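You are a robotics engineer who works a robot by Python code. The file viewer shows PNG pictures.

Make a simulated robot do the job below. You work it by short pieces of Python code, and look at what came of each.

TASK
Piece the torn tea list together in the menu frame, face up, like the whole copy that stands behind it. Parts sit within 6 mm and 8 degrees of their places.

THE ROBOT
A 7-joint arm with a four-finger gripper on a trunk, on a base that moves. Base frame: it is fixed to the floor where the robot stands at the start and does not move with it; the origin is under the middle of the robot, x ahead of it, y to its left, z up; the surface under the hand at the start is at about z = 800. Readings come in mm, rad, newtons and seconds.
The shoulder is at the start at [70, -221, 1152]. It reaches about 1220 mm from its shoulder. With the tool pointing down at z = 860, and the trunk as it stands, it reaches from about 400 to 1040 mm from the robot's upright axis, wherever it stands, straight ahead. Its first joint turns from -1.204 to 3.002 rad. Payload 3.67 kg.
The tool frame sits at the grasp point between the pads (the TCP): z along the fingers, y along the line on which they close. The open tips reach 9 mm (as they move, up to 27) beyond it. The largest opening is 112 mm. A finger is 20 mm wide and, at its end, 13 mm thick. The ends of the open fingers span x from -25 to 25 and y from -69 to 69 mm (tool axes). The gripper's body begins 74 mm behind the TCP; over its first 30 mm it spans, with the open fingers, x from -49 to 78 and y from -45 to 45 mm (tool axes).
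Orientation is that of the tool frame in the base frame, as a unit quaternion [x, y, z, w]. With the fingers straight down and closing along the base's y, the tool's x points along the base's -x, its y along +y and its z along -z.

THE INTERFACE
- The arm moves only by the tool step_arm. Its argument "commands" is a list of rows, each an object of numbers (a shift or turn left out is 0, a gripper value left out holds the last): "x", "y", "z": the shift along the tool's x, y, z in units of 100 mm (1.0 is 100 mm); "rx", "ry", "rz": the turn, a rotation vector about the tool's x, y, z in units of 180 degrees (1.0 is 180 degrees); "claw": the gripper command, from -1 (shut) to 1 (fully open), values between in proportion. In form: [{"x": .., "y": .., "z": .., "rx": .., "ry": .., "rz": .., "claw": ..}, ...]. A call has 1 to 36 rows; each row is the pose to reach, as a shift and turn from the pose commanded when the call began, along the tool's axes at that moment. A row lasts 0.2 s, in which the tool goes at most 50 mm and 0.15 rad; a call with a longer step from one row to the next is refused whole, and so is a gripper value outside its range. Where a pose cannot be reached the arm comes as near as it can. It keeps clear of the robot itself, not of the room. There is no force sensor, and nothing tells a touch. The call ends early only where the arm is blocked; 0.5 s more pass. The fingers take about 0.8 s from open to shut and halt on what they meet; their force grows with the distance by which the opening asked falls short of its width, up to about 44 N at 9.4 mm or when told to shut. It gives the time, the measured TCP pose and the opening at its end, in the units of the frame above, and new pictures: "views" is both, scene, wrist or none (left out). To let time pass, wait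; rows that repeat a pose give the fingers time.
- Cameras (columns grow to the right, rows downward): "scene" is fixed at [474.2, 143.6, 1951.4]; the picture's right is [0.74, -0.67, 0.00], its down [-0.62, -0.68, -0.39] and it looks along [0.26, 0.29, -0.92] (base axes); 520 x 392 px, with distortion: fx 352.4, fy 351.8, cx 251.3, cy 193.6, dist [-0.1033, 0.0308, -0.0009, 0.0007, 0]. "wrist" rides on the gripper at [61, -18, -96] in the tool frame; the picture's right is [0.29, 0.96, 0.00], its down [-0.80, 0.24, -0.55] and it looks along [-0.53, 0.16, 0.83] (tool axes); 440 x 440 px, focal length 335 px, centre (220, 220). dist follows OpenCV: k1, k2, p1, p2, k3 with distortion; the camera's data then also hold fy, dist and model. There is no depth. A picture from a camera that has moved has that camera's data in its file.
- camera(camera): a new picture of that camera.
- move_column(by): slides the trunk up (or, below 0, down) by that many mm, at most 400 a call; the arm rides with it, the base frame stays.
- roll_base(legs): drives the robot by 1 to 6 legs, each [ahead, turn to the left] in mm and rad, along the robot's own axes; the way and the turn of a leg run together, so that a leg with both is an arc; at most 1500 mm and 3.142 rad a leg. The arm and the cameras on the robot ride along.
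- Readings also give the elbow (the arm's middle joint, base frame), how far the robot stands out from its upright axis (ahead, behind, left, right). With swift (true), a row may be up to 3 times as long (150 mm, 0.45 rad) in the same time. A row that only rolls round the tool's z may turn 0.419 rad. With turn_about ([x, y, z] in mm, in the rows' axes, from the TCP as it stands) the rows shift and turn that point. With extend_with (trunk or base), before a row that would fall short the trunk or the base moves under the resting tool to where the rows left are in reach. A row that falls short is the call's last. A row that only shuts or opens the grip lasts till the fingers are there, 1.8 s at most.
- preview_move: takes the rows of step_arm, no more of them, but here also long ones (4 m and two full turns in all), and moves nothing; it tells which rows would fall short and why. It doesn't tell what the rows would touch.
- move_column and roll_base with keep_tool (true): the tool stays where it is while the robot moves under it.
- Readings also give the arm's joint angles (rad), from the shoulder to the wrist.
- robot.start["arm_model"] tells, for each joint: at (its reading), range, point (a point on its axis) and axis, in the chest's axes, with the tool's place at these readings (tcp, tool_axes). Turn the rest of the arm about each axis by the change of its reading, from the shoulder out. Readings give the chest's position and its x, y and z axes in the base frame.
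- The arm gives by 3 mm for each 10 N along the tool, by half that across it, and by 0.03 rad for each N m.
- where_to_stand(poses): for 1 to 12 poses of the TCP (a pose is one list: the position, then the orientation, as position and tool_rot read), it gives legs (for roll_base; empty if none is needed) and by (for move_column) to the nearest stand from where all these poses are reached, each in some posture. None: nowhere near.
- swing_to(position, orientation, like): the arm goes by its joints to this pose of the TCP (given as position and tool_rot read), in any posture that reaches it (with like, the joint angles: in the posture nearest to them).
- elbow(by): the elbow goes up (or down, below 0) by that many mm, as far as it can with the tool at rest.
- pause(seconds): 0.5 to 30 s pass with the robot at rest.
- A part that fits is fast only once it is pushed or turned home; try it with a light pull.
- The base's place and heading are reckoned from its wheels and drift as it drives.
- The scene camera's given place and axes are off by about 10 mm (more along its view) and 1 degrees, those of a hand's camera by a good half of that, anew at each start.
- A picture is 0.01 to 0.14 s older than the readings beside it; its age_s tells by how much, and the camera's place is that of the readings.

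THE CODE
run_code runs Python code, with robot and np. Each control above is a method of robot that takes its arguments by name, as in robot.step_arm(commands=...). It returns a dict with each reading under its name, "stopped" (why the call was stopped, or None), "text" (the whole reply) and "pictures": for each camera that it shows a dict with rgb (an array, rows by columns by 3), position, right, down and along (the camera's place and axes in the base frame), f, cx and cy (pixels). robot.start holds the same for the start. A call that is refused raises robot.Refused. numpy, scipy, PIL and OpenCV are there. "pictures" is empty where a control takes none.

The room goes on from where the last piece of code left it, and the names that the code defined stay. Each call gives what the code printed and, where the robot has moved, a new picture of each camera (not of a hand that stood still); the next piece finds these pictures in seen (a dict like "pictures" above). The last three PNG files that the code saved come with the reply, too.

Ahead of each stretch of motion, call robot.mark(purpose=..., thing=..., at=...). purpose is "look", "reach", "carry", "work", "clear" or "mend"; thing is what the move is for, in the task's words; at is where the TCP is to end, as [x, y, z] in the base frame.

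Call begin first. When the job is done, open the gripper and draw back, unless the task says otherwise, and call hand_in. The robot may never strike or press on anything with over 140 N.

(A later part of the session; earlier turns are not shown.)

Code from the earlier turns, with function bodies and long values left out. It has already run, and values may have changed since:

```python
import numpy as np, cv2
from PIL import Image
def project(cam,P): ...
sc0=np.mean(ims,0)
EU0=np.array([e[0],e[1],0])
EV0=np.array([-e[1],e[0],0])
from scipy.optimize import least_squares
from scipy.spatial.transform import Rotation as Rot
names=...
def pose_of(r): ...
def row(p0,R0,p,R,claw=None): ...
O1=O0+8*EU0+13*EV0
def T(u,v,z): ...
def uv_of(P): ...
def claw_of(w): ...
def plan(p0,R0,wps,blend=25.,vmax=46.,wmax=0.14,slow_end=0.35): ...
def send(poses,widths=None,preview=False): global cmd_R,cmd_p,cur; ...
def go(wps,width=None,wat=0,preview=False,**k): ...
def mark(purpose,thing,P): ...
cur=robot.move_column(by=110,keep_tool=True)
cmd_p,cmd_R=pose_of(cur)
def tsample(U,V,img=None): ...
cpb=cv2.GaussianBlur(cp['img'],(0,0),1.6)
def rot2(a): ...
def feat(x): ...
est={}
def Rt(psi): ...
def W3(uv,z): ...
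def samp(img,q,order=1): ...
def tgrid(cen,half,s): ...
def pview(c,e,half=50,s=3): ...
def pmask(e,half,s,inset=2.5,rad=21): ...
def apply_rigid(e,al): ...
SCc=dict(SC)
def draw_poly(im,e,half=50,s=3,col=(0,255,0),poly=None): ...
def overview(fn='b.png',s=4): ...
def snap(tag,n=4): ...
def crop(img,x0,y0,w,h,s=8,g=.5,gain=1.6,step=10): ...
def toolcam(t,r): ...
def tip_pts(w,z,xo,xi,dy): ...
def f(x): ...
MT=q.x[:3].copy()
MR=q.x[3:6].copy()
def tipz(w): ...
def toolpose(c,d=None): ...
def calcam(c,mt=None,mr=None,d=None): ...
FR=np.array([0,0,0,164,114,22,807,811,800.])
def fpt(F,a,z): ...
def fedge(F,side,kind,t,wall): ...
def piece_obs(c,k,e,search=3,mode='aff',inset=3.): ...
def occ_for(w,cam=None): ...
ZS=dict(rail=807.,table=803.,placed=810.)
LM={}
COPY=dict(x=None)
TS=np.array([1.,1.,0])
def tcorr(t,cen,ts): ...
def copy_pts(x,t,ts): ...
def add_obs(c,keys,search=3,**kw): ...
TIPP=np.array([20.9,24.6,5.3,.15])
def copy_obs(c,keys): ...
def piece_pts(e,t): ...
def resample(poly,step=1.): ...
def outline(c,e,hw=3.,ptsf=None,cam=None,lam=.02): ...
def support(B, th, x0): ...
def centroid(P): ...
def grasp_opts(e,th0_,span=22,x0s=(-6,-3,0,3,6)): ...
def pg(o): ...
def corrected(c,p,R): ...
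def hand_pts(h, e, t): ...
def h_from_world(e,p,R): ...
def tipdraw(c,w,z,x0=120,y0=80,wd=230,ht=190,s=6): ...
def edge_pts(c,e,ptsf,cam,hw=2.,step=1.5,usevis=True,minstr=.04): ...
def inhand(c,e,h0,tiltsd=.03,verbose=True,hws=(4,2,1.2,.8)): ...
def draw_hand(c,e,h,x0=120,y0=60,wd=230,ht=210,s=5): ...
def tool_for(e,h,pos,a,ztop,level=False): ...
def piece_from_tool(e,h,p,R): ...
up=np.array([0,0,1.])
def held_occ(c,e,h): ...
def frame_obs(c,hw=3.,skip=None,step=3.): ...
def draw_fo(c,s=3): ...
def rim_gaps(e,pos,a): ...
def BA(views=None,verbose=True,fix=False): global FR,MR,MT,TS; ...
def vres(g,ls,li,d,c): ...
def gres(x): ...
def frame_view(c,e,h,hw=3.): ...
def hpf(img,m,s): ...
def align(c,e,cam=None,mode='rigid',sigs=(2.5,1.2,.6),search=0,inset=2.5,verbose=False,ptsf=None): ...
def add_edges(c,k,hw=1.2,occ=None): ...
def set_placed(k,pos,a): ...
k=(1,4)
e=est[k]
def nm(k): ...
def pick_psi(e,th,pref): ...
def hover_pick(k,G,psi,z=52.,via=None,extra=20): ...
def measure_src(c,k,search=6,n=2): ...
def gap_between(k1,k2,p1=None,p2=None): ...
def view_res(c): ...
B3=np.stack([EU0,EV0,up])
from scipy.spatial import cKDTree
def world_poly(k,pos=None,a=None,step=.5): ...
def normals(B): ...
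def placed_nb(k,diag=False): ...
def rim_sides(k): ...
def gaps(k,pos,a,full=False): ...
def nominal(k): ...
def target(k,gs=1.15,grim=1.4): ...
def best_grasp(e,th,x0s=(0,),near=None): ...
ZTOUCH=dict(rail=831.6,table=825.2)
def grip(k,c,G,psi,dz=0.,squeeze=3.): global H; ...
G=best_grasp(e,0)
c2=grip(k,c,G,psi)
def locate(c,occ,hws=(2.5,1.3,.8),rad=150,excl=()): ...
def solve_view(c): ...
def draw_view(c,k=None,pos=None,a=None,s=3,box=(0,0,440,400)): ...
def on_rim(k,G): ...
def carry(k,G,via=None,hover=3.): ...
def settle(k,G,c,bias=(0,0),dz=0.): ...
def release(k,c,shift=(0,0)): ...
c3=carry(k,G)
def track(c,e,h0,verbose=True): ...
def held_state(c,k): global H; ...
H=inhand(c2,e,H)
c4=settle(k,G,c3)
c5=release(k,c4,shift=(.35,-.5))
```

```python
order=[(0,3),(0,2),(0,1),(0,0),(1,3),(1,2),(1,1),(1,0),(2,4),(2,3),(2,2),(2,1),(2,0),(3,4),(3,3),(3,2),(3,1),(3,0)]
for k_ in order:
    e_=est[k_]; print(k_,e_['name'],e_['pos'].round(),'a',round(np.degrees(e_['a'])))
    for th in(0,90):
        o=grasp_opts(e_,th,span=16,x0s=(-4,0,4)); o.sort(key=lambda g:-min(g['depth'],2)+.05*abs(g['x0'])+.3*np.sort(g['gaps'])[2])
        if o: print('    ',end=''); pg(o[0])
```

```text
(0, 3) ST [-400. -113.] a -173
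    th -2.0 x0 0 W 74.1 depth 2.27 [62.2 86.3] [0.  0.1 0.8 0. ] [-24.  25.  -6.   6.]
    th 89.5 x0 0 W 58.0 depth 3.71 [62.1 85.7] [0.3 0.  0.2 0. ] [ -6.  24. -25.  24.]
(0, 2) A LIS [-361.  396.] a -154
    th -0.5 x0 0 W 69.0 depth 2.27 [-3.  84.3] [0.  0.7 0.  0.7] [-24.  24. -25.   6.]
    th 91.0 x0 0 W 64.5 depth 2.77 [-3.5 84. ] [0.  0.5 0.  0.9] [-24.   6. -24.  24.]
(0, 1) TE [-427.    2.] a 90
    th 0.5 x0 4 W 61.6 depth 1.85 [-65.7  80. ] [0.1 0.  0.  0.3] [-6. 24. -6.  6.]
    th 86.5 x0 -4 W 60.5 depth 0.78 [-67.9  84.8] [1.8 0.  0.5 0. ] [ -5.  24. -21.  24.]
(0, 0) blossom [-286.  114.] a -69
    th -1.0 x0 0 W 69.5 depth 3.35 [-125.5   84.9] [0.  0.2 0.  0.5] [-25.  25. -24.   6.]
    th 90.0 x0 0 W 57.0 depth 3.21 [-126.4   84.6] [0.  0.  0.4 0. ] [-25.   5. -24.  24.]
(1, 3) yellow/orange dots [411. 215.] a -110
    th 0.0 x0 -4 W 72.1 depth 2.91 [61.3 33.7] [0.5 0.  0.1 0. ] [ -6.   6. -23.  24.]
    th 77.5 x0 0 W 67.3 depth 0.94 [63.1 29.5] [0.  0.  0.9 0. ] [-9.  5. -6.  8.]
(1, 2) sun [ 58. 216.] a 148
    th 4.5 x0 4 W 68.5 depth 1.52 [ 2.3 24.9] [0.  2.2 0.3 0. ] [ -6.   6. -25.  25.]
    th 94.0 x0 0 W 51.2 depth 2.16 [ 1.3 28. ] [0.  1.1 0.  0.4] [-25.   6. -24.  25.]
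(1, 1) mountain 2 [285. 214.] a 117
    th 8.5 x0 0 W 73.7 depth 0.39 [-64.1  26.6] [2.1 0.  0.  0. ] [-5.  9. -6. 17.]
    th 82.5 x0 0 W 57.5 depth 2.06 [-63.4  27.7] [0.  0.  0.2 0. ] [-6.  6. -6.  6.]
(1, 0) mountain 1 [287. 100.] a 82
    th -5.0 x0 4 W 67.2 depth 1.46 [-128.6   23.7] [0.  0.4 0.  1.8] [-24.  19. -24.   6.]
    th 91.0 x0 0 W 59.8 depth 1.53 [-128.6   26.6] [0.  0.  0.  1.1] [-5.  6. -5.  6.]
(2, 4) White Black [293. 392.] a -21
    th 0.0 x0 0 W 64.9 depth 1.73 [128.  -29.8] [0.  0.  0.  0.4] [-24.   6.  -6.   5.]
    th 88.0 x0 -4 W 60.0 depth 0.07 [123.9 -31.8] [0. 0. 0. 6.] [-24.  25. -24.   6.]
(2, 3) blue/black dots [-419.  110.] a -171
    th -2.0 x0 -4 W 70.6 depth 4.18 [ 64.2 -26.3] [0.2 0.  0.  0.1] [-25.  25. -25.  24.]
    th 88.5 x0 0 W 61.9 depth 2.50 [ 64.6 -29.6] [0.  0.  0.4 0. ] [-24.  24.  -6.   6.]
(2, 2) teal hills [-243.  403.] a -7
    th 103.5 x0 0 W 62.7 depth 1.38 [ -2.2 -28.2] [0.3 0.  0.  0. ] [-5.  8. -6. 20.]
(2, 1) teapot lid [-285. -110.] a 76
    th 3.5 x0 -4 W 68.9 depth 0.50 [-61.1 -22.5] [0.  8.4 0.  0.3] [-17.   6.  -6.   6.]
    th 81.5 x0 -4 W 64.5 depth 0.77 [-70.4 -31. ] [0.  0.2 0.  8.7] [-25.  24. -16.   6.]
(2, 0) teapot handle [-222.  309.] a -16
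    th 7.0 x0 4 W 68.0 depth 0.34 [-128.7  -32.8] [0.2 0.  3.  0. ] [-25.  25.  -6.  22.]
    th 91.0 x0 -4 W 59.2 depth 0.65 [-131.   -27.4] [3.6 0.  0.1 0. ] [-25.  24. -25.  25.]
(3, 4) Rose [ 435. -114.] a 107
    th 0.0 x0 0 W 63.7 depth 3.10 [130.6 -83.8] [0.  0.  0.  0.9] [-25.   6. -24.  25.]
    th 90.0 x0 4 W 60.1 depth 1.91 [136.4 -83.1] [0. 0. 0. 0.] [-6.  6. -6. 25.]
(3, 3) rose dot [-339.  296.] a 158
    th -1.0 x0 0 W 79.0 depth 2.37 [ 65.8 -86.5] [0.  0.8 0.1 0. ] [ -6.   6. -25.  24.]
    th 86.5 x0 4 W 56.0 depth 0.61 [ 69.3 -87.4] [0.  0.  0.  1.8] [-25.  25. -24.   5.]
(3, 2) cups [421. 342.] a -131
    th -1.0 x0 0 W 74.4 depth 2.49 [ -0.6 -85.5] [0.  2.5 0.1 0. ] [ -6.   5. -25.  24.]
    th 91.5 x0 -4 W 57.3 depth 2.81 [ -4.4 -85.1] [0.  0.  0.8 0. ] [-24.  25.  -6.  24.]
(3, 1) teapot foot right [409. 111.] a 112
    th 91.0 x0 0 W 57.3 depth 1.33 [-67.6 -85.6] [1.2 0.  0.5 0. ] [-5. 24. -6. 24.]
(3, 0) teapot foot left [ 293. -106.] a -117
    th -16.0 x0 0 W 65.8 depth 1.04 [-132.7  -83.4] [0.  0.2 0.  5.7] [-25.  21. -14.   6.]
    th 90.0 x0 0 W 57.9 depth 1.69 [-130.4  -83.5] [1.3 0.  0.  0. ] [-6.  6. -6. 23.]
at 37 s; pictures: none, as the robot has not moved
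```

```python
def grip_cloud(w=70):
    pts=[]
    for x in(-25,0,25):
        for y,z in((w/2+13,25),(w/2+24,-25),(w/2+20,-50),(0,25)): pts+=[(x,y,z),(x,-y,z)]
    for z in(-74,-104,-135):
        for x in np.linspace(-49,90,6):
            for y in(-52,0,52): pts.append((x,y,z))
    for z in(-150,-190,-230):
        for t in np.arange(0,6.28,.4): pts.append((62*np.cos(t),62*np.sin(t),z))
    for t in np.arange(0,6.28,.4): pts.append((45*np.cos(t),45*np.sin(t),24))
    return np.array(pts,float)
GC=grip_cloud()
cpts=[uv_of(copy_pts(COPY['x'],np.array([a,b]),TS)) for a in np.linspace(-161,161,66) for b in np.linspace(-113,114,46)]
cpts+= [np.array([u,v,z]) for u in(cpts[0][0],cpts[-1][0]) for z in np.arange(800,995,5) for v in np.arange(316+(z-800)*.58,470,5)]
cpts+= [np.array([u,v,z]) for u in(512,530,560) for z in np.arange(800,1000,6) for v in np.arange(270+(z-800)*.5,470,6)]
OBS=cKDTree(np.array(cpts))
def clearance(poses):
    m=1e9
    for p,R in poses:
        Q=(p+GC@R.T-O1*[1,1,0])@B3.T; m=min(m,OBS.query(Q)[0].min(),(487-Q[:,1]).min())
    return m
thopt={(0,3):(90,0),(0,2):(90,0),(0,1):(0,90),(0,0):(90,0),(1,3):(0,),(1,2):(94,),(1,1):(82,),(1,0):(90,),(2,4):(0,),(2,3):(0,90),(2,2):(103,),(2,1):(85,),(2,0):(91,),(3,4):(0,90),(3,3):(0,),(3,2):(90,0),(3,1):(90,),(3,0):(90,)}
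def options(k):
    e=est[k]; out=[]
    for th in thopt[k]:
        for pl in(th-180,th,th+180):
            for n in(-1,0,1):
                pk=pl+np.degrees(e['a'])+360*n
                lo=-65 if (e['pos'][0]<-100 and e['pos'][1]<50) else -125
                lop=-65 if (k[0]==3 and k[1]<2) else -110
                if not(lo<=pk<=200 and lop<=pl<=195): continue
                if clearance([(W3(e['pos'],e['z']+22),Rt(np.radians(pk)))])<14: continue
                out.append((th,pk,pl))
    return out
def dp(order,psi0,p0):
    st={(psi0,):(0,[])}; prev=p0
    for k in order:
        new={}; e=est[k]; pl_=nominal(k)[0]
        for o in options(k):
            best=min(((cst+max(abs(o[1]-s[-1])/8,np.linalg.norm(e['pos']-prev)/46+2)+max(abs(o[2]-o[1])/8,np.linalg.norm(e['pos']-pl_)/46+2),path+[(k,o)]) for s,(cst,path) in st.items()),key=lambda t:t[0])
            new[o]=best
        if not new: print('none for',k)
        st=new; prev=pl_
    return min(st.values(),key=lambda t:t[0])
cst,PLAN=dp(order,0,np.array([128,32.])); print(cst)
for k_,o in PLAN: print(k_,est[k_]['name'],np.round(o),'clear',round(clearance([(W3(est[k_]['pos'],est[k_]['z']+22),Rt(np.radians(o[1])))])),[tuple(int(x) for x in q) for q in options(k_)])
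```

```text
none for (3, 1)
Traceback (most recent call last):
  File "code45", line 46, in <module>
    cst,PLAN=dp(order,0,np.array([128,32.])); print(cst)
             ~~^^^^^^^^^^^^^^^^^^^^^^^^^^^^^
  File "code45", line 41, in dp
    best=min(((cst+max(abs(o[1]-s[-1])/8,np.linalg.norm(e['pos']-prev)/46+2)+max(abs(o[2]-o[1])/8,np.linalg.norm(e['pos']-pl_)/46+2),path+[(k,o)]) for s,(cst,path) in st.items()),key=lambda t:t[0])
ValueError: min() iterable argument is empty
at 37 s; pictures: none, as the robot has not moved
```

```python
import re
def psi_range(u,v,z):
    out=[]
    for sg in(-1,1):
        rows=[row(cmd_p,cmd_R,T(u,v,z),Rt(0))]; 
        angs=[sg*a for a in range(15,286,15)]
        for a in angs:
            r_=row(cmd_p,cmd_R,T(u,v,z),Rt(np.radians(a))); 
            if abs(a)>170 and np.sign(r_['rz'])!=-sg:
                vv=np.array([r_['rx'],r_['ry'],r_['rz']]); n=np.linalg.norm(vv); vv=vv*(1-2/n); r_.update(rx=vv[0],ry=vv[1],rz=vv[2])
            rows.append({a_:float(b_) for a_,b_ in r_.items()})
        t=robot.preview_move(commands=rows)['text']
        m=re.search(r'rows? (\d+)',t) if not t.startswith('every') else None
        out.append(angs[-1] if m is None else (([0,0]+angs)[int(m.group(1))-1] if int(m.group(1))>1 else None))
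    return out
RNG={}
for k_ in order:
    e_=est[k_]; RNG[k_]=(psi_range(*e_['pos'],832),psi_range(*nominal(k_)[0],850)); print(k_,e_['pos'].round(),RNG[k_])
```

```text
(0, 3) [-400. -113.] ([-255, 285], [-240, 225])
(0, 2) [-361.  396.] ([-135, 210], [-225, 240])
(0, 1) [-427.    2.] ([-90, 270], [-210, 240])
(0, 0) [-286.  114.] ([-120, 255], [-180, 255])
(1, 3) [411. 215.] ([-240, 180], [-255, 285])
(1, 2) [ 58. 216.] ([-225, 225], [-240, 255])
(1, 1) [285. 214.] ([-240, 195], [-225, 255])
(1, 0) [287. 100.] ([-255, 210], [-195, 255])
(2, 4) [293. 392.] ([-210, 180], [-285, 285])
(2, 3) [-419.  110.] ([-105, 255], [-285, 285])
(2, 2) [-243.  403.] ([-165, 210], [-285, 285])
(2, 1) [-285. -110.] ([-255, 285], [-285, 285])
(2, 0) [-222.  309.] ([-165, 225], [-285, 285])
(3, 4) [ 435. -114.] ([-285, 195], [-285, 240])
(3, 3) [-339.  296.] ([-135, 225], [-285, 285])
(3, 2) [421. 342.] ([-225, 165], [-285, 285])
(3, 1) [409. 111.] ([-255, 180], [-285, 285])
(3, 0) [ 293. -106.] ([-285, 285], [-270, 285])
at 37 s; pictures: scene, wrist
```

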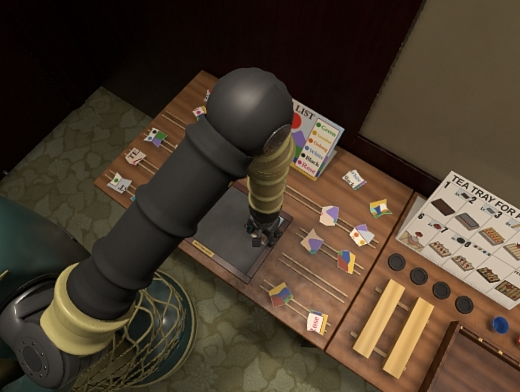

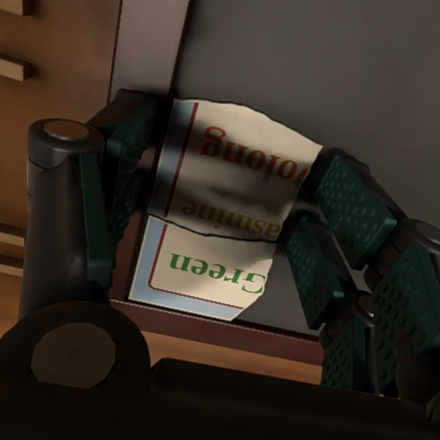

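```python
def psic(p): return 15+np.degrees(np.arctan2(-(p[0]-15),p[1]+460))
def options(k):
    e=est[k]; out=[]
    for th in thopt[k]:
        for pl in(th-180,th,th+180):
            for n in(-1,0,1):
                pk=pl+np.degrees(e['a'])+360*n
                if abs(pk-psic(e['pos']))>150 or abs(pl-psic(nominal(k)[0]))>165 or pl<-100: continue
                if e['pos'][0]<-100 and e['pos'][1]<50 and pk<-60: continue
                if clearance([(W3(e['pos'],e['z']+22),Rt(np.radians(pk)))])<14: continue
                out.append((th,pk,pl))
    return out
cst,PLAN=dp(order,0,np.array([128,32.])); print(cst)
for k_,o in PLAN: print(k_,est[k_]['name'],np.round(o),'clear',round(clearance([(W3(est[k_]['pos'],est[k_]['z']+22),Rt(np.radians(o[1])))])),[tuple(int(x) for x in q) for q in options(k_)])
```

```text
497.59134558278004
(0, 3) ST [ 90.  97. -90.] clear 411 [(90, 97, -90), (0, 187, 0)]
(0, 2) A LIS [ 90. -64.  90.] clear 23 [(90, -64, 90), (0, 25, 180)]
(0, 1) TE [ 90.  -0. -90.] clear 359 [(0, 89, 0), (90, 0, -90), (90, 179, 90)]
(0, 0) blossom [  0. -69.   0.] clear 193 [(90, 21, 90), (0, -68, 0), (0, 111, 180)]
(1, 3) yellow/orange dots [   0. -110.    0.] clear 64 [(0, -110, 0)]
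(1, 2) sun [ 94.  62. -86.] clear 33 [(94, 62, -86), (94, -117, 94)]
(1, 1) mountain 2 [ 82.  19. -98.] clear 99 [(82, 19, -98)]
(1, 0) mountain 1 [ 90.  -8. -90.] clear 182 [(90, -8, -90)]
(2, 4) White Black [  0. -21.   0.] clear 31 [(0, -21, 0)]
(2, 3) blue/black dots [ 90.  99. -90.] clear 253 [(0, 189, 0), (90, 99, -90), (90, -80, 90)]
(2, 2) teal hills [103. -84. -77.] clear 22 [(103, -84, -77)]
(2, 1) teapot lid [ 85. -19. -95.] clear 396 [(85, -18, -95), (85, 161, 85)]
(2, 0) teapot handle [  91. -105.  -89.] clear 21 [(91, -104, -89), (91, 75, 91)]
(3, 4) Rose [  0. 107.   0.] clear 326 [(0, 107, 0), (90, 17, -90), (90, -162, 90)]
(3, 3) rose dot [  0. 158.   0.] clear 88 [(0, 157, 0)]
(3, 2) cups [ 90. -41.  90.] clear 20 [(90, -40, 90), (0, -130, 0)]
(3, 1) teapot foot right [ 90.  22. -90.] clear 136 [(90, 22, -90), (90, -157, 90)]
(3, 0) teapot foot left [ 90. -27.  90.] clear 367 [(90, -27, 90)]
at 37 s; pictures: none, as the robot has not moved
```

```python
PL=dict(PLAN)
def go(wps,width=None,wat=0,preview=False,**k):
    poses=plan(cmd_p,cmd_R,wps,**k); ws=[None]*len(poses); cl=clearance(poses)
    if cl<10: raise RuntimeError('clearance %.1f'%cl)
    if width is not None: ws[min(wat,len(poses)-1)]=width
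    return send(poses,ws,preview)
def cur_psi():
    return PSI
def path(p1,psi1,zc,via=(),down=True):
    """waypoints: up, across (turning evenly), down"""
    A=cmd_p.copy(); A[2]=max(zc,A[2]); pts=[A]+[T(v[0],v[1],zc) for v in via]; Bq=np.array(p1,float); Bq[2]=zc if down else Bq[2]; pts.append(Bq)
    if len(pts)==2: pts=[pts[0],(pts[0]+pts[1])/2,pts[1]]
    s=np.r_[0,np.cumsum([np.linalg.norm(pts[i+1]-pts[i]) for i in range(len(pts)-1)])]; s/=s[-1]
    w=[(p,Rt(PSI+(psi1-PSI)*f)) for p,f in zip(pts,s)]
    if down: w.append((np.array(p1,float),Rt(psi1)))
    return w
def psi_of(R,near):
    x=-R[:,0]; a=np.arctan2(-(x@EU0),x@EV0); return a+2*np.pi*np.round((near-a)/(2*np.pi))
PSI=psi_of(cmd_R,0); print(np.degrees(PSI))
def start_pick(k,via=(),z=52.,x0s=(-4,0,4),G=None):
    global PSI
    e=est[k]; th,pk,pl=PL[k]
    if G is None:
        o=grasp_opts(e,th,span=10,x0s=x0s); G=min(o,key=gscore) if o else dict(th=np.radians(th),g=centroid(resample(e['poly'])),W=62)
    psi=pick_psi(e,G['th'],np.radians(pk)); P=piece_pts(e,G['g']); mark('reach',nm(k),P+up*22.6); P=P+up*z
    go(path(P,psi,868,via,down=False),width=min(G['W']+24,100),wat=2,blend=22); PSI=psi
    c=snap(e['name']+'_pick',6); c['occ']=occ_for(c['width']); return c
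def gscore(g): return -min(g['depth'],2)+.05*abs(g['x0'])+.3*np.sort(g['gaps'])[2]
def look_src(c,k,search=9,fn='a.png'):
    e=est[k]; measure_src(c,k,search=search,n=3)
    for j in est:
        if j!=k and est[j].get('fine') and abs(j[0]-k[0])+abs(j[1]-k[1])==1:
            A,d=gap_between(k,j); 
            if len(d): print('  template gap to',j,np.percentile(d,[10,50,80]).round(2))
    e['fine']=True; print('  extent',e['poly'].min(0).round(2),e['poly'].max(0).round(2))
    Image.fromarray(draw_poly(np.clip(pview(c,e,45,8)/np.percentile(pview(c,e,25,2),97),0,1)**.7*255,e,45,8)).save(fn)
    o=sorted(grasp_opts(e,PL[k][0],span=12,x0s=(-6,-4,-2,0,2,4,6)),key=gscore)
    for g in o[:4]: pg(g)
    return o
est[(0,4)]['fine']=est[(1,4)]['fine']=True
k=(0,3); e=est[k]; c=start_pick(k); opts=look_src(c,k)
```

```text
0.44645390945064145
t 43.8 n 15 uvz [-398.  -114.4  862. ] err [-0.5  0.1 -0.9] rot err [ 0.0016 -0.0012 -0.0015] w 81.8 stopped None
(0, 3) [-389.  -103.5] -173.9 ncc 0.956 vis 1.0 scale 0.0008
  template gap to (0, 4) [0.71 0.83 0.95]
  extent [26.26 54.49] [101.15 113.01]
th 90.0 x0 0 W 55.5 depth 3.74 [62.3 84.9] [0.1 0.  0.1 0. ] [ -8.   7. -25.  25.]
th 89.0 x0 2 W 55.8 depth 3.12 [64.2 85.1] [0.5 0.  0.1 0. ] [ -7.  24. -25.  25.]
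th 90.5 x0 -2 W 55.6 depth 3.26 [60.3 85. ] [0.  0.2 0.  0.2] [-25.   9. -24.  24.]
th 88.0 x0 4 W 56.1 depth 2.22 [66.2 85.3] [1.  0.  0.1 0. ] [ -6.  24. -25.  24.]
at 44 s; pictures: scene, wrist, a.png
```

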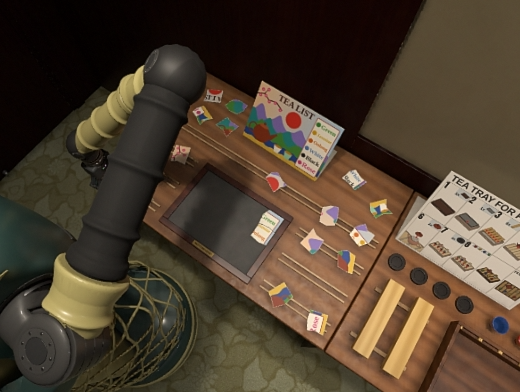

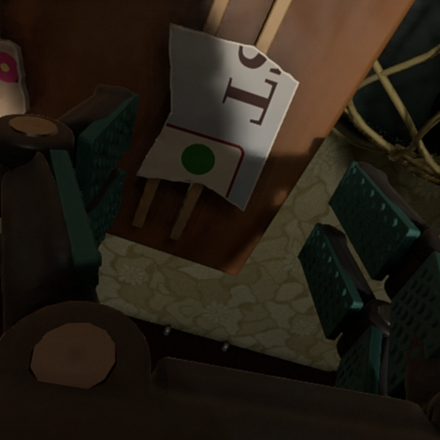

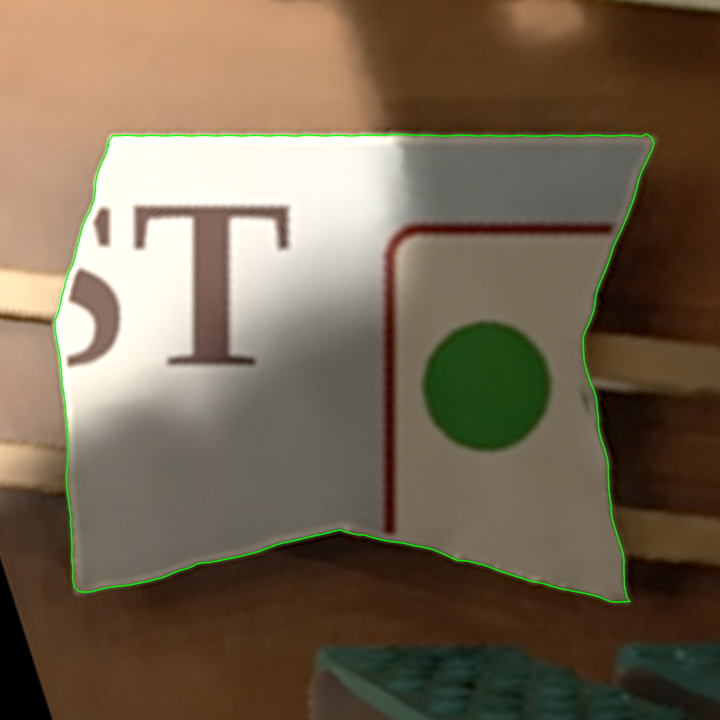

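```python
SCENE0={k_:np.array(names[k_][1:],float) for k_ in names}
def rail_hit(e,G):
    if e['cls']=='table': return True
    a=e['a']+G['th']; ey=np.array([np.cos(a),np.sin(a)]); ex=np.array([-ey[1],ey[0]])
    v=[(x*ex+y*ey)[1] for x in(-24,-15,-6,6,15,24) for y in(-G['W']/2-2,-G['W']/2-8,G['W']/2+2,G['W']/2+8)]
    return np.sum(np.abs(np.abs(v)-11)<4)>=2
def grip(k,c,G,dz=0.,squeeze=3.):
    global H,PSI
    e=est[k]; psi=pick_psi(e,G['th'],PSI); P=piece_pts(e,G['g']); R=Rt(psi); tp,tR=toolpose(c)
    pc=P+.5*(c['cmd_p']-tp); pc[2]=ZTOUCH[e['cls']]+tipz(G['W'])-24.7+dz+(0 if rail_hit(e,G) else 1.2); Rc=R
    poses=plan(cmd_p,cmd_R,[(pc+up*13,Rc),(pc,Rc)],vmax=22,blend=6); ws=[None]*len(poses); ws[0]=G['W']+11
    send(poses+[(pc,Rc)]*2,ws+[None,G['W']-squeeze]); PSI=psi
    c2=snap(e['name']+'_grip',4); c2['occ']=occ_for(c2['width']); P[2]=e['z']+22.6
    H=inhand(c2,e,h_from_world(e,P,R)); e['cg']=c2; e['cls0']=e['cls']
    c2['ok']=bool(c2['width']>G['W']-squeeze+1 and tipz(c2['width'])+.25-H[2]>.9 and np.abs(H[4:]).max()<.04)
    print('grip ok',c2['ok'],'overlap',round(tipz(c2['width'])+.25-H[2],2),'touch',rail_hit(e,G)); return c2
def drop_h(k,G):
    ov=tipz(est[k]['cg']['width'])+.25-H[2]
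    return (5.0 if on_rim(k,G) else 4.3)+max(-.3,ov-2.0)
def carry(k,G,via=(),hover=3.):
    global PSI
    e=est[k]; pos,a=target(k)
    Pf,Rf=tool_for(e,H,pos,a,ZS['placed']+drop_h(k,G)); mark('carry',nm(k),Pf); psi=psi_of(Rf,np.radians(PL[k][2]))
    go(path(Pf+up*hover,psi,866,via),blend=18,vmax=44,slow_end=.25); PSI=psi
    c=snap(e['name']+'_hover',6); held_state(c,k); return c
def settle(k,G,c,bias=(0,0),dz=0.):
    e=est[k]; pos,a=target(k)
    Pf,Rf=tool_for(e,H,pos+bias,a,ZS['placed']+drop_h(k,G)+dz); pc,Rc=corrected(c,Pf,Rf)
    dy=Rot.from_matrix(Rc@cmd_R.T).as_rotvec()[2]; Rc=Rot.from_euler('z',dy).as_matrix()@cmd_R
    print('step',(B3@(pc-cmd_p)).round(2),round(np.degrees(dy),2)); send([(pc,Rc)])
    c=snap(e['name']+'_low',6); held_state(c,k); return c
G=opts[0]; c2=grip(k,c,G)
if c2['ok']:
    c3=carry(k,G); Image.fromarray(draw_view(c3)).save('a.png')
else: Image.fromarray(draw_hand(c2,e,H)).save('a.png')
```

```text
t 45.4 n 6 uvz [-387.  -101.5  833.5] err [1.6 0.6 0.4] rot err [-0.0005  0.0028 -0.0016] w 55.3 stopped None
in hand [-3.04 -0.38 22.57] yaw -179.81 tilt [1.51 0.23] n 128 res 0.03 y span -27.9 27.49 tip 25.23
grip ok True overlap 2.67 touch False
Traceback (most recent call last):
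  File "code49", line 35, in <module>
    c3=carry(k,G); Image.fromarray(draw_view(c3)).save('a.png')
  File "code49", line 25, in carry
    go(path(Pf+up*hover,psi,866,via),blend=18,vmax=44,slow_end=.25); PSI=psi
    ~~^^^^^^^^^^^^^^^^^^^^^^^^^^^^^^^^^^^^^^^^^^^^^^^^^^^^^^^^^^^^^
  File "code48", line 7, in go
    return send(poses,ws,preview)
  File "code10", line 42, in send
    if not t.startswith('every row'): raise RuntimeError(t)
                                      ^^^^^^^^^^^^^^^^^^^^^
RuntimeError: would fall short: row 25, 26, 27 (row 25: joint 7 at its end (1 is at the shoulder); short by 1.0 mm and 0.611 rad; another posture of the arm reaches the last pose; with extend_with the robot looks for a place from which the rows are in reach)
at 45 s; pictures: scene, wrist
```

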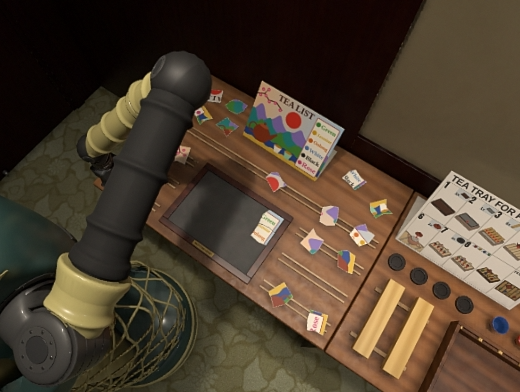

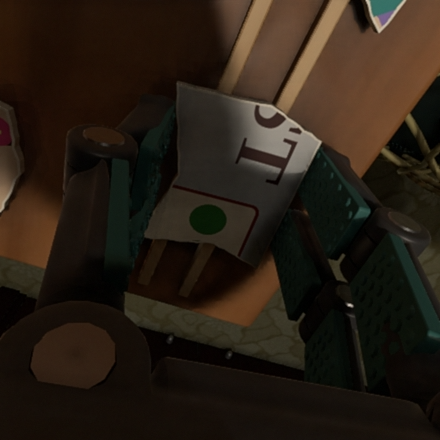

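```python
def send(poses,widths=None,preview=False):
    global cur,cmd_p,cmd_R
    rows=[row(cmd_p,cmd_R,p,R,None if (widths is None or widths[i] is None) else claw_of(widths[i])) for i,(p,R) in enumerate(poses)]
    last=np.zeros(3)
    for r_ in rows:
        v=np.array([r_['rx'],r_['ry'],r_['rz']]); n=np.linalg.norm(v)
        if n>.5:
            alt=v*(1-2/n)
            if np.linalg.norm(alt-last)<np.linalg.norm(v-last): v=alt
        r_.update(rx=float(v[0]),ry=float(v[1]),rz=float(v[2])); last=v
    assert len(rows)<=36,len(rows)
    t=robot.preview_move(commands=rows)['text']
    if preview: return t
    if not t.startswith('every row'): raise RuntimeError(t)
    r=robot.step_arm(commands=rows); cur=r
    cmd_p,cmd_R=np.array(poses[-1][0],float),poses[-1][1]
    p,R=pose_of(r)
    print('t',r['time'],'n',len(rows),'uvz',uv_of(p).round(1),'err',(B3@(p-cmd_p)).round(1),'rot',Rot.from_matrix(R@cmd_R.T).as_rotvec().round(4),'w',r['width'],'j7',r['joint angles'][6],'elbow z',r['elbow'][2],'stopped',r['stopped'])
    if r['stopped']: raise RuntimeError('stopped '+str(r['stopped']))
    return r
print(cur['joint angles'])
c3=carry(k,G); Image.fromarray(draw_view(c3)).save('a.png')
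c3o=dict(c3); c3o['occ']=occ_for(c3['width']); inhand(c3o,e,H,hws=(2,1.2,.8))
```

```text
[1.892, -0.171, 0.88, 2.066, -1.616, -0.773, 0.415]
t 52.0 n 27 uvz [ 60.7  86.1 846.2] err [ 0.1 -2.4  0.7] rot [0.     0.     0.0032] w 55.3 j7 2.697 elbow z 1421.8 stopped None
held: change [-0.01  0.05 -0.01] [-0.17 -0.01  0.  ] n 99 res 0.23
d [ 0.1 -0.2 -0.9] sd [0.13 0.28 0.22] off target [ 0.28 -2.21] 0.41 height 8.48 {(0, 4): (0.15, 0.74), (1, 4): (2.46, 3.55), 'rim1': (3.38, 3.53)}
in hand [-3.08 -0.32 22.74] yaw -180.09 tilt [0.94 0.35] n 97 res 0.21 y span -28.07 27.58 tip 25.23
at 52 s; pictures: scene, wrist, a.png
```

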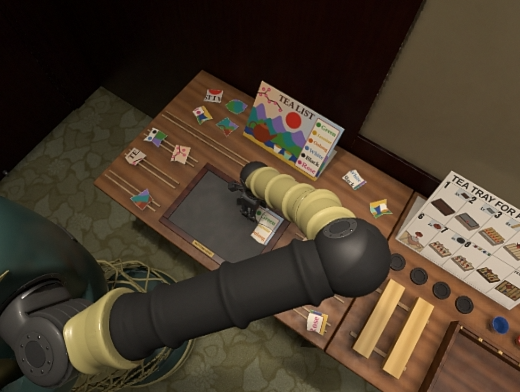

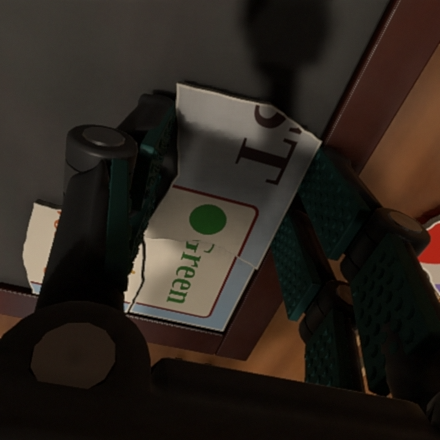

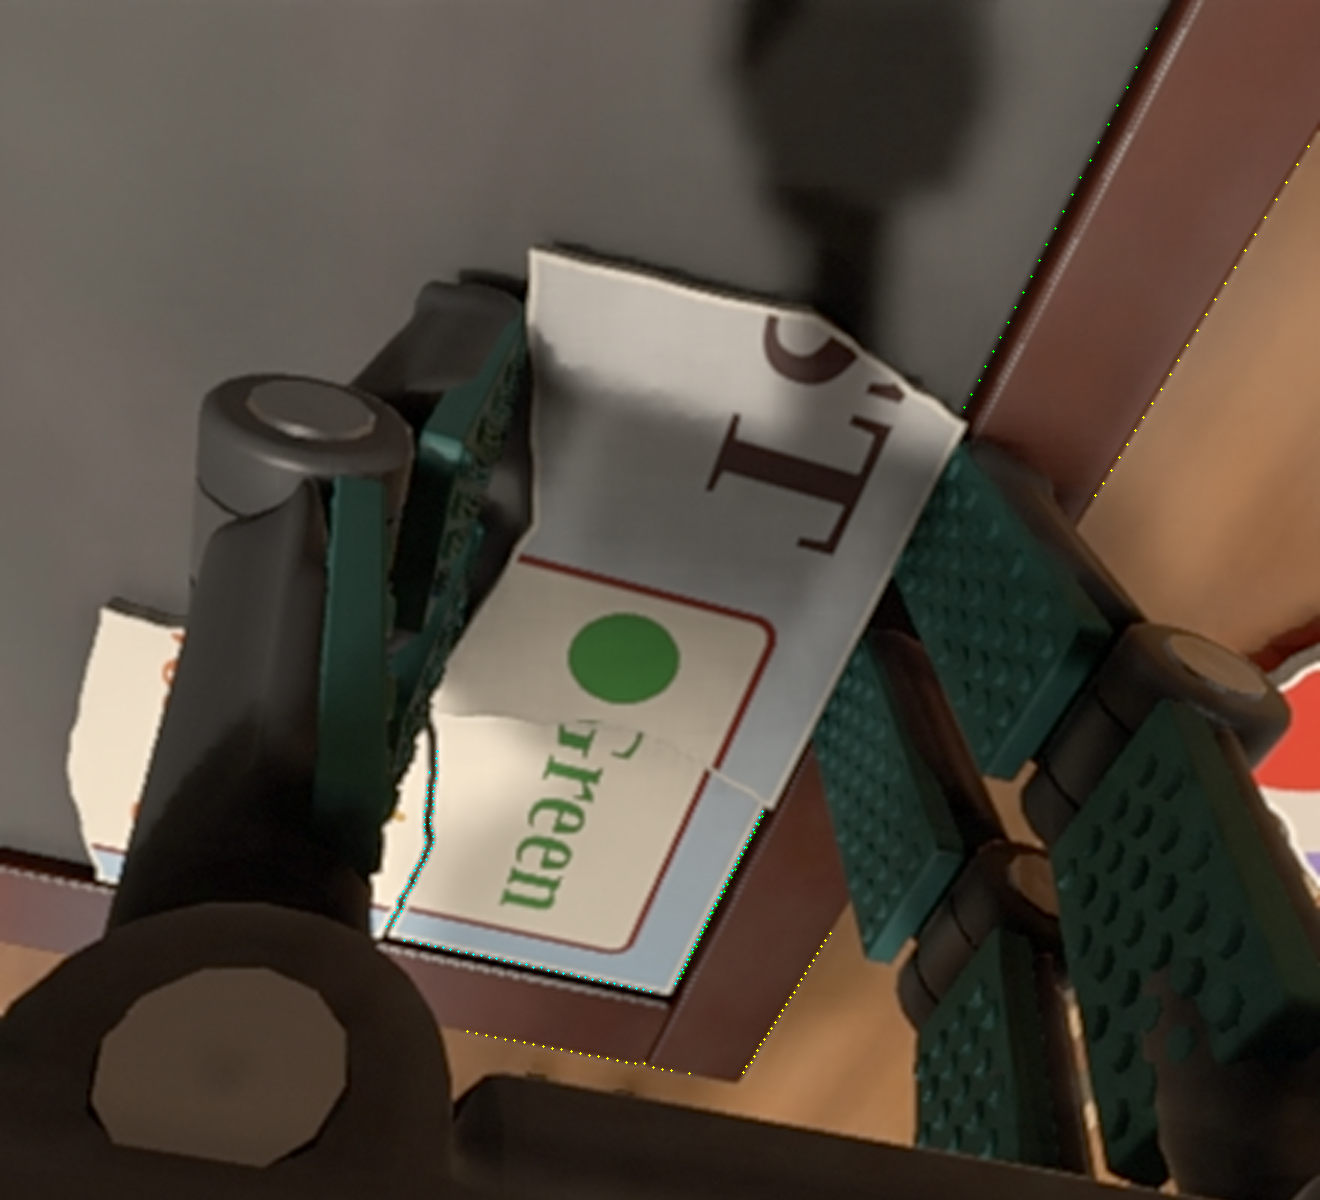

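```python
TRK=[]
def settle(k,G,c,bias=(0,0),dz=0.,gain=.55):
    e=est[k]; pos,a=target(k)
    Pf,Rf=tool_for(e,H,pos+bias,a,ZS['placed']+drop_h(k,G)+dz); tp,tR=toolpose(c); err=tp-c['cmd_p']; pc=Pf-gain*err
    ey=Rot.from_matrix(tR@c['cmd_R'].T).as_rotvec()[2]; dy=Rot.from_matrix(Rf@cmd_R.T).as_rotvec()[2]-gain*ey; Rc=Rot.from_euler('z',dy).as_matrix()@cmd_R
    st=B3@(pc-cmd_p); print('step',st.round(2),round(np.degrees(dy),2)); send([(pc,Rc)])
    c2=snap(e['name']+'_low',6); held_state(c2,k); tp2,tR2=toolpose(c2)
    TRK.append((B3@err,st,B3@(tp2-cmd_p),ey,Rot.from_matrix(tR2@cmd_R.T).as_rotvec()[2])); print('track err',TRK[-1][0].round(2),'->',TRK[-1][2].round(2),np.round(TRK[-1][3:],4))
    return c2
c4=settle(k,G,c3,gain=.6)
```

```text
step [-0.17  1.32 -2.88] -0.32
t 52.7 n 1 uvz [ 61.3  88.2 843.5] err [ 0.9 -1.6  0.8] rot [0.0025 0.0031 0.0019] w 55.3 j7 2.705 elbow z 1416.3 stopped None
held: change [ 0.01 -0.   -0.01] [-0.02 -0.01 -0.  ] n 103 res 0.23
d [-0.8  0.6 -0.8] sd [0.13 0.27 0.21] off target [-0.12 -0.93] -0.05 height 5.88 {(0, 4): (0.79, 1.22), (1, 4): (3.47, 4.15), 'rim1': (2.17, 2.27)}
track err [ 0.28 -2.27 -0.19] -> [ 0.13 -2.22  0.09] [0.0042 0.0014]
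at 53 s; pictures: scene, wrist
```

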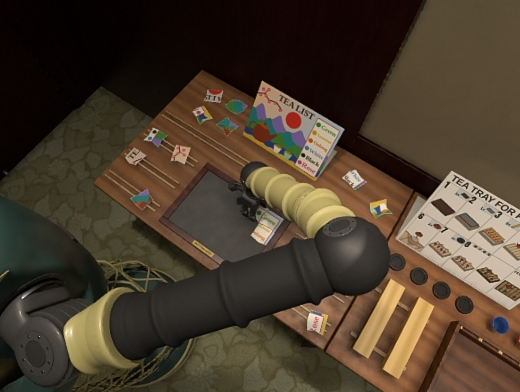

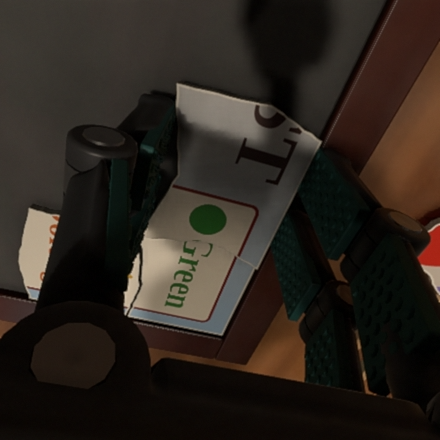

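```python
c5=release(k,c4,shift=(0.05,.8)); BA(verbose=2); print(gaps(k,e['pos'],e['a']))
Image.fromarray(draw_view(c5)).save('a.png')
def refit_scene():
    ks=[j for j in est if (j,0) in LM and (est[j].get('fine') or j in[(0,0),(2,0),(1,2)])]
    A=np.array([SC1[j] for j in ks]); Bm=np.array([LM[(j,0)][:2] for j in ks])
    def f(x): return (A@(rot2(x[2])*(1+x[3])).T+x[:2]-Bm).ravel()
    x=least_squares(f,np.zeros(4),loss='soft_l1').x; print('scene fit',x.round(3),f(x).round(1))
    for j,e_ in est.items():
        if (j,0) not in LM and j in SC1 and j!=(2,2): e_['pos']=(rot2(x[2])*(1+x[3]))@SC1[j]+x[:2]
SC1={j:e_['pos'].copy() for j,e_ in est.items() if (j,0) not in LM}
SC1[(0,3)]=np.array([-400.,-113]); 
def scene_pose(j):
    e_=dict(est[j]); e_['pos']=LM[(j,0)][:2].copy(); e_['a']=LM[(j,0)][2]; e_['z']=ZS['table' if names[j][2]>270 else 'rail']
    G_=tgrid(e_['cen'],30,.5)[pmask(e_,30,.5,3)]; cs=dict(SCc)
    Bt=feat(tsample(G_[:,0],G_[:,1],cpb)); best=[]
    for du in np.arange(-20,20.1,1):
        for dv in np.arange(-20,20.1,1):
            e2=dict(e_); e2['pos']=e_['pos']+[du,dv]; A=feat(samp(sc0,project(SCc,piece_pts(e2,G_)))); best.append((np.sum((A-A.mean(0)-Bt+Bt.mean(0))**2),e2['pos']))
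    return min(best,key=lambda t:t[0])[1]
for j in [(0,4),(1,4),(1,2),(0,0),(2,0),(0,3)]:
    SC1[j]=scene_pose(j); print(j,SC1[j].round(1),(LM[(j,0)][:2]-SC1[j]).round(1))
refit_scene()
```

```text
t 53.5 n 3 uvz [ 60.2  89.3 844.6] err [-0.3 -1.3  1.9] rot [0.0038 0.0047 0.0019] w 65.7 j7 2.702 elbow z 1420.7 stopped None
in hand [-3.26 -0.66 28.04] yaw -179.74 tilt [-0.36 -0.27] n 160 res 0.03 y span -28.25 27.24 tip 23.65
in-hand shift [-0.22 -0.33  5.49] 0.26 | off target [-0.57  0.23] -0.27 height 0.76
mount [ 59.66 -23.34 -97.99] [-0.0032  0.0108 -0.0058] frame [  0.056   4.61   -0.001 160.702 112.732  21.674 811.087 814.704 801.213]
{'rail': 811.15, 'table': 804.53, 'placed': 814.74} TS [0.9902 0.9894 0.0002] tip [20.94 24.56  5.33  0.09]
  ST_low [-0.6  0.4 -0.5] [ 0.0001  0.     -0.0007] 0.23
  ST_rel [-0.  -0.1 -1.5] [-0.0009 -0.0007 -0.0008] 0.22
{(0, 4): (0.99, 1.26), (1, 4): (4.24, 4.47), 'rim1': (0.71, 0.9)}
(0, 4) [179.4 214.9] [-7.  2.]
(1, 4) [-45.6 216.2] [-2.  2.]
(1, 2) [ 62.  215.1] [-4.  1.]
(0, 0) [-288.8  109.1] [3. 5.]
(2, 0) [-222.6  307.8] [1. 1.]
(0, 3) [-396.9 -114.4] [ 8. 11.]
scene fit [-3.25   7.307 -0.001 -0.024] [ 0.8  0.1 -2.  -0.5 -0.2 -0.  -0.5  1.1  0.1  0.2  1.4 -0.7]
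at 54 s; pictures: scene, wrist, a.png
```

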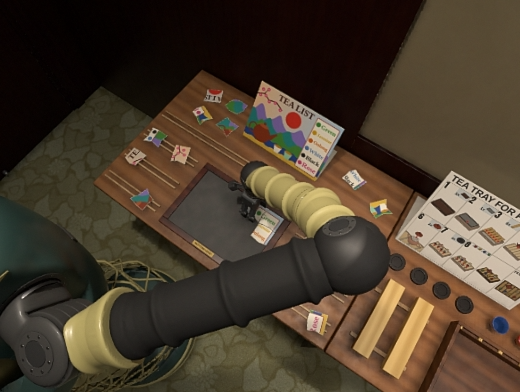

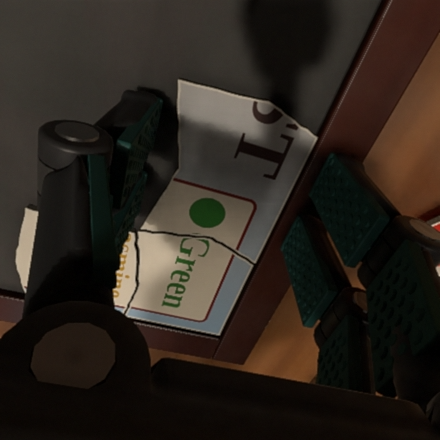

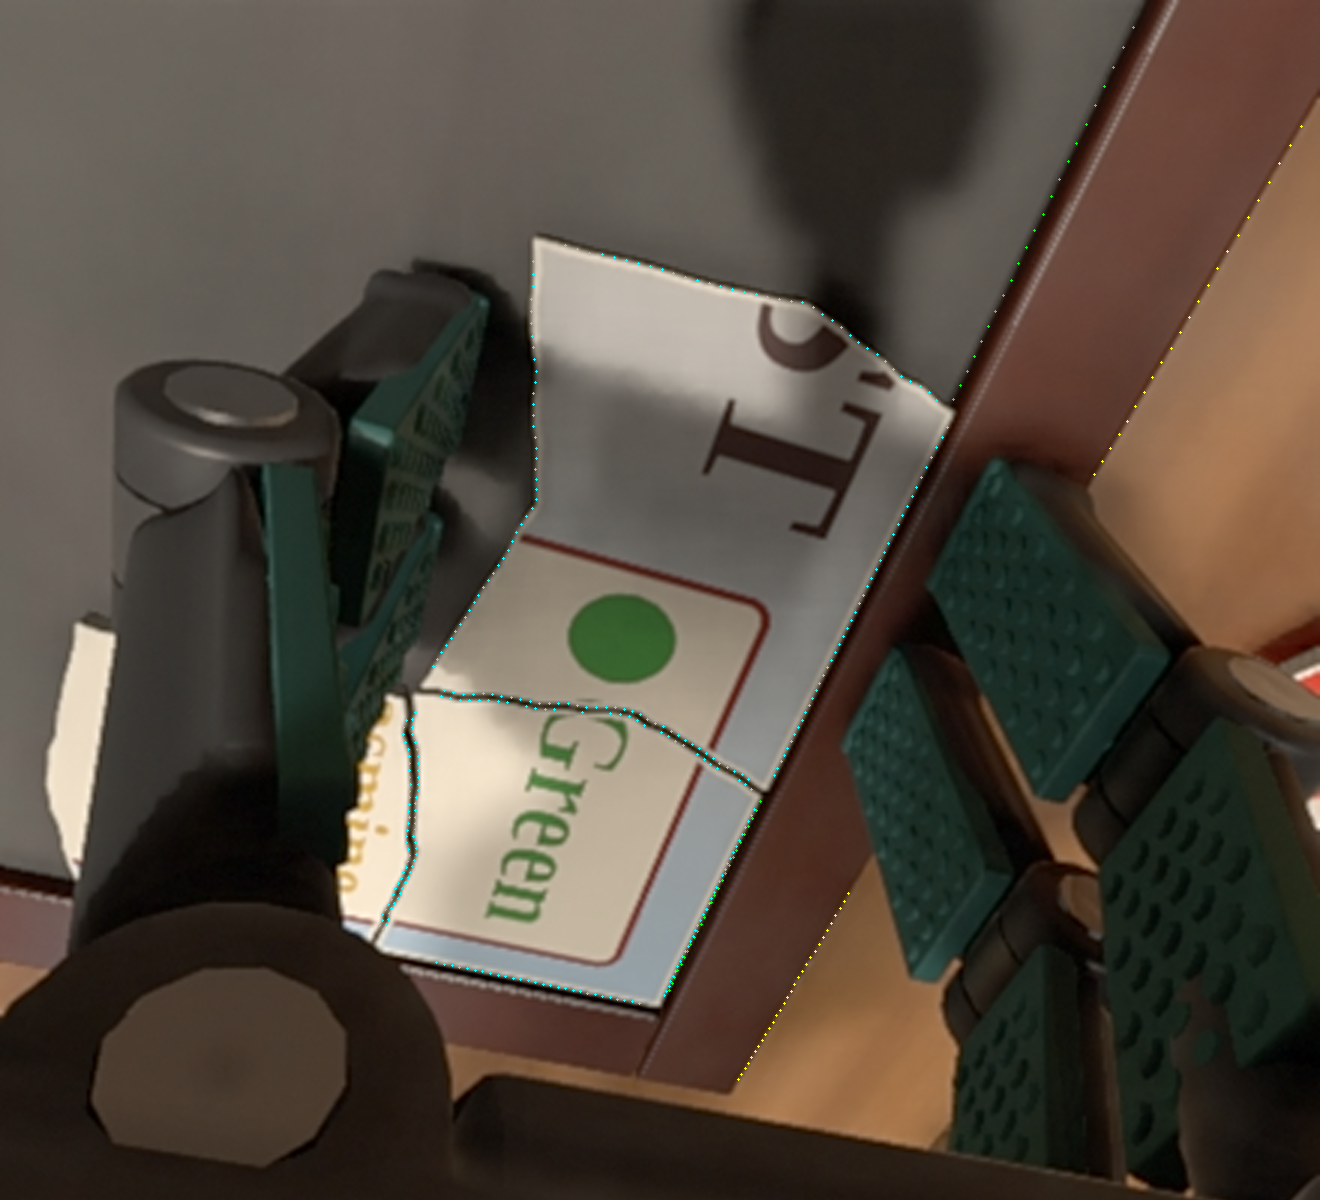

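```python
k=(0,2); e=est[k]; print(e['pos'])
P=piece_pts(e,e['cen'])+up*52
for via in [(),((-190,225),)]:
    print(via,clearance(plan(cmd_p,cmd_R,path(P,np.radians(PL[k][1]),868,via,down=False),blend=22)))
c=start_pick(k,via=()); opts=look_src(c,k)
```

```text
[-354.81161446  394.35675066]
() 21.808416342264934
((-190, 225),) 24.452799010670788
t 57.4 n 14 uvz [-351.4  398.8  857.2] err [0.6 2.2 0.7] rot [ 0.0035  0.0028 -0.0001] w 88.4 j7 1.878 elbow z 1249.0 stopped None
(0, 2) [-351.5  392.2] -154.2 ncc 0.846 vis 1.0 scale -0.0086
  template gap to (0, 3) [0.69 0.81 0.94]
  extent [-36.26  50.92] [ 32.09 112.58]
th 91.5 x0 -4 W 60.8 depth 2.07 [-8.2 82.3] [0.  0.8 0.  0.3] [-21.   6. -24.   6.]
th 91.0 x0 -2 W 60.7 depth 1.70 [-6.2 82.2] [0.  0.6 0.  0.7] [-23.   6. -10.   6.]
th 90.0 x0 0 W 60.4 depth 1.07 [-4.2 81.9] [0.  0.2 0.  1.2] [-23.  24. -12.   6.]
th 90.5 x0 4 W 60.4 depth 1.22 [-0.2 82.1] [0.  0.3 0.  1.5] [ -8.   5. -16.   5.]
at 57 s; pictures: scene, wrist, a.png
```

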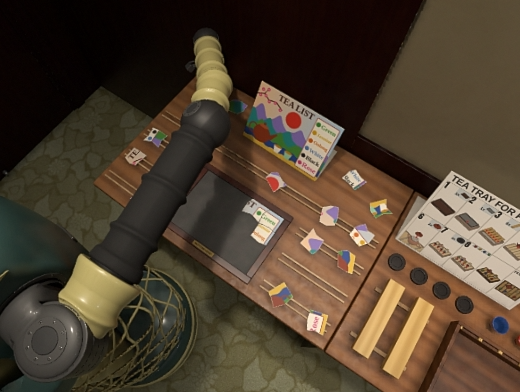

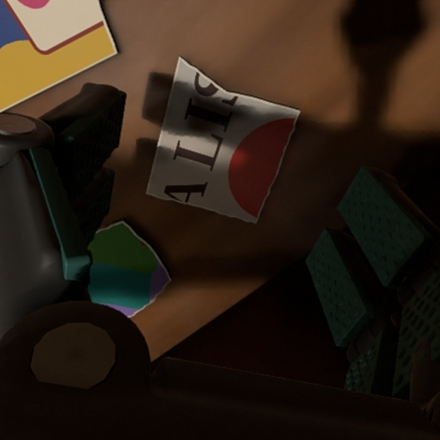

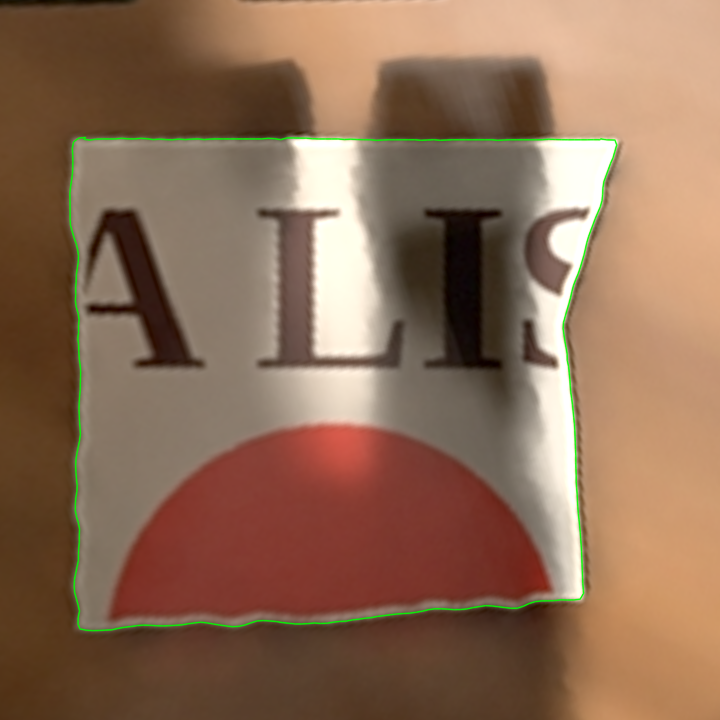

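```python
import time
def refine_src(c,k,w=1.):
    e=est[k]; add_obs(c,[k],search=0,inset=2.)
    for o in c['po']: o['w']=w
    t0=time.time(); BA(verbose=0)
    al=align(c,e,inset=2.,sigs=(1.2,.6)); apply_rigid(e,al); o,vis=outline(c,e,hw=1.5); e['poly']=o
    a2=align(c,e,mode='sim',sigs=(.6,),inset=2.)
    print('refined: d',c['d'][:3].round(1),'scale left',round(a2['x'][3]/30,4),{a:round(float(b),1) for a,b in ZS.items()},'extent',e['poly'].min(0).round(2),e['poly'].max(0).round(2),'BA s',round(time.time()-t0,1))
    for j in est:
        if j!=k and est[j].get('fine') and abs(j[0]-k[0])+abs(j[1]-k[1])==1:
            A,d=gap_between(k,j)
            if len(d): print('  template gap to',j,np.percentile(d,[10,50,80]).round(2))
    return sorted(grasp_opts(e,PL[k][0],span=12,x0s=(-6,-4,-2,0,2,4,6)),key=gscore)
opts=refine_src(c,k)
for g in opts[:3]: pg(g)
G=opts[0]; ZTOUCH['table']=824.6
c2=grip(k,c,G); Image.fromarray(draw_hand(c2,e,H)).save('a.png')
```

```text
refined: d [-0.   0.   0.7] scale left -0.0035 {'rail': 811.1, 'table': 804.1, 'placed': 814.7} extent [-36.45  50.73] [ 32.38 112.81] BA s 3.7
  template gap to (0, 3) [0.46 0.6  0.72]
th 91.5 x0 -4 W 61.3 depth 1.99 [-8.2 82.3] [0.  0.8 0.  0.3] [-24.   6. -25.   6.]
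th 91.0 x0 -2 W 61.0 depth 1.88 [-6.2 82.2] [0.  0.5 0.  0.7] [-23.   6. -10.   6.]
th 90.5 x0 2 W 60.9 depth 1.29 [-2.2 82.1] [0.  0.4 0.  1.3] [ -6.   7. -14.   6.]
t 59.0 n 6 uvz [-346.2  397.   825.2] err [-1.  -0.1  1.2] rot [0.0017 0.0036 0.0032] w 60.4 j7 1.855 elbow z 1234.1 stopped None
in hand [ 8.26 -2.01 22.61] yaw 1.42 tilt [-0.32 -0.54] n 135 res 0.02 y span -30.41 30.8 tip 24.52
grip ok True overlap 1.91 touch True
at 59 s; pictures: scene, wrist, a.png
```

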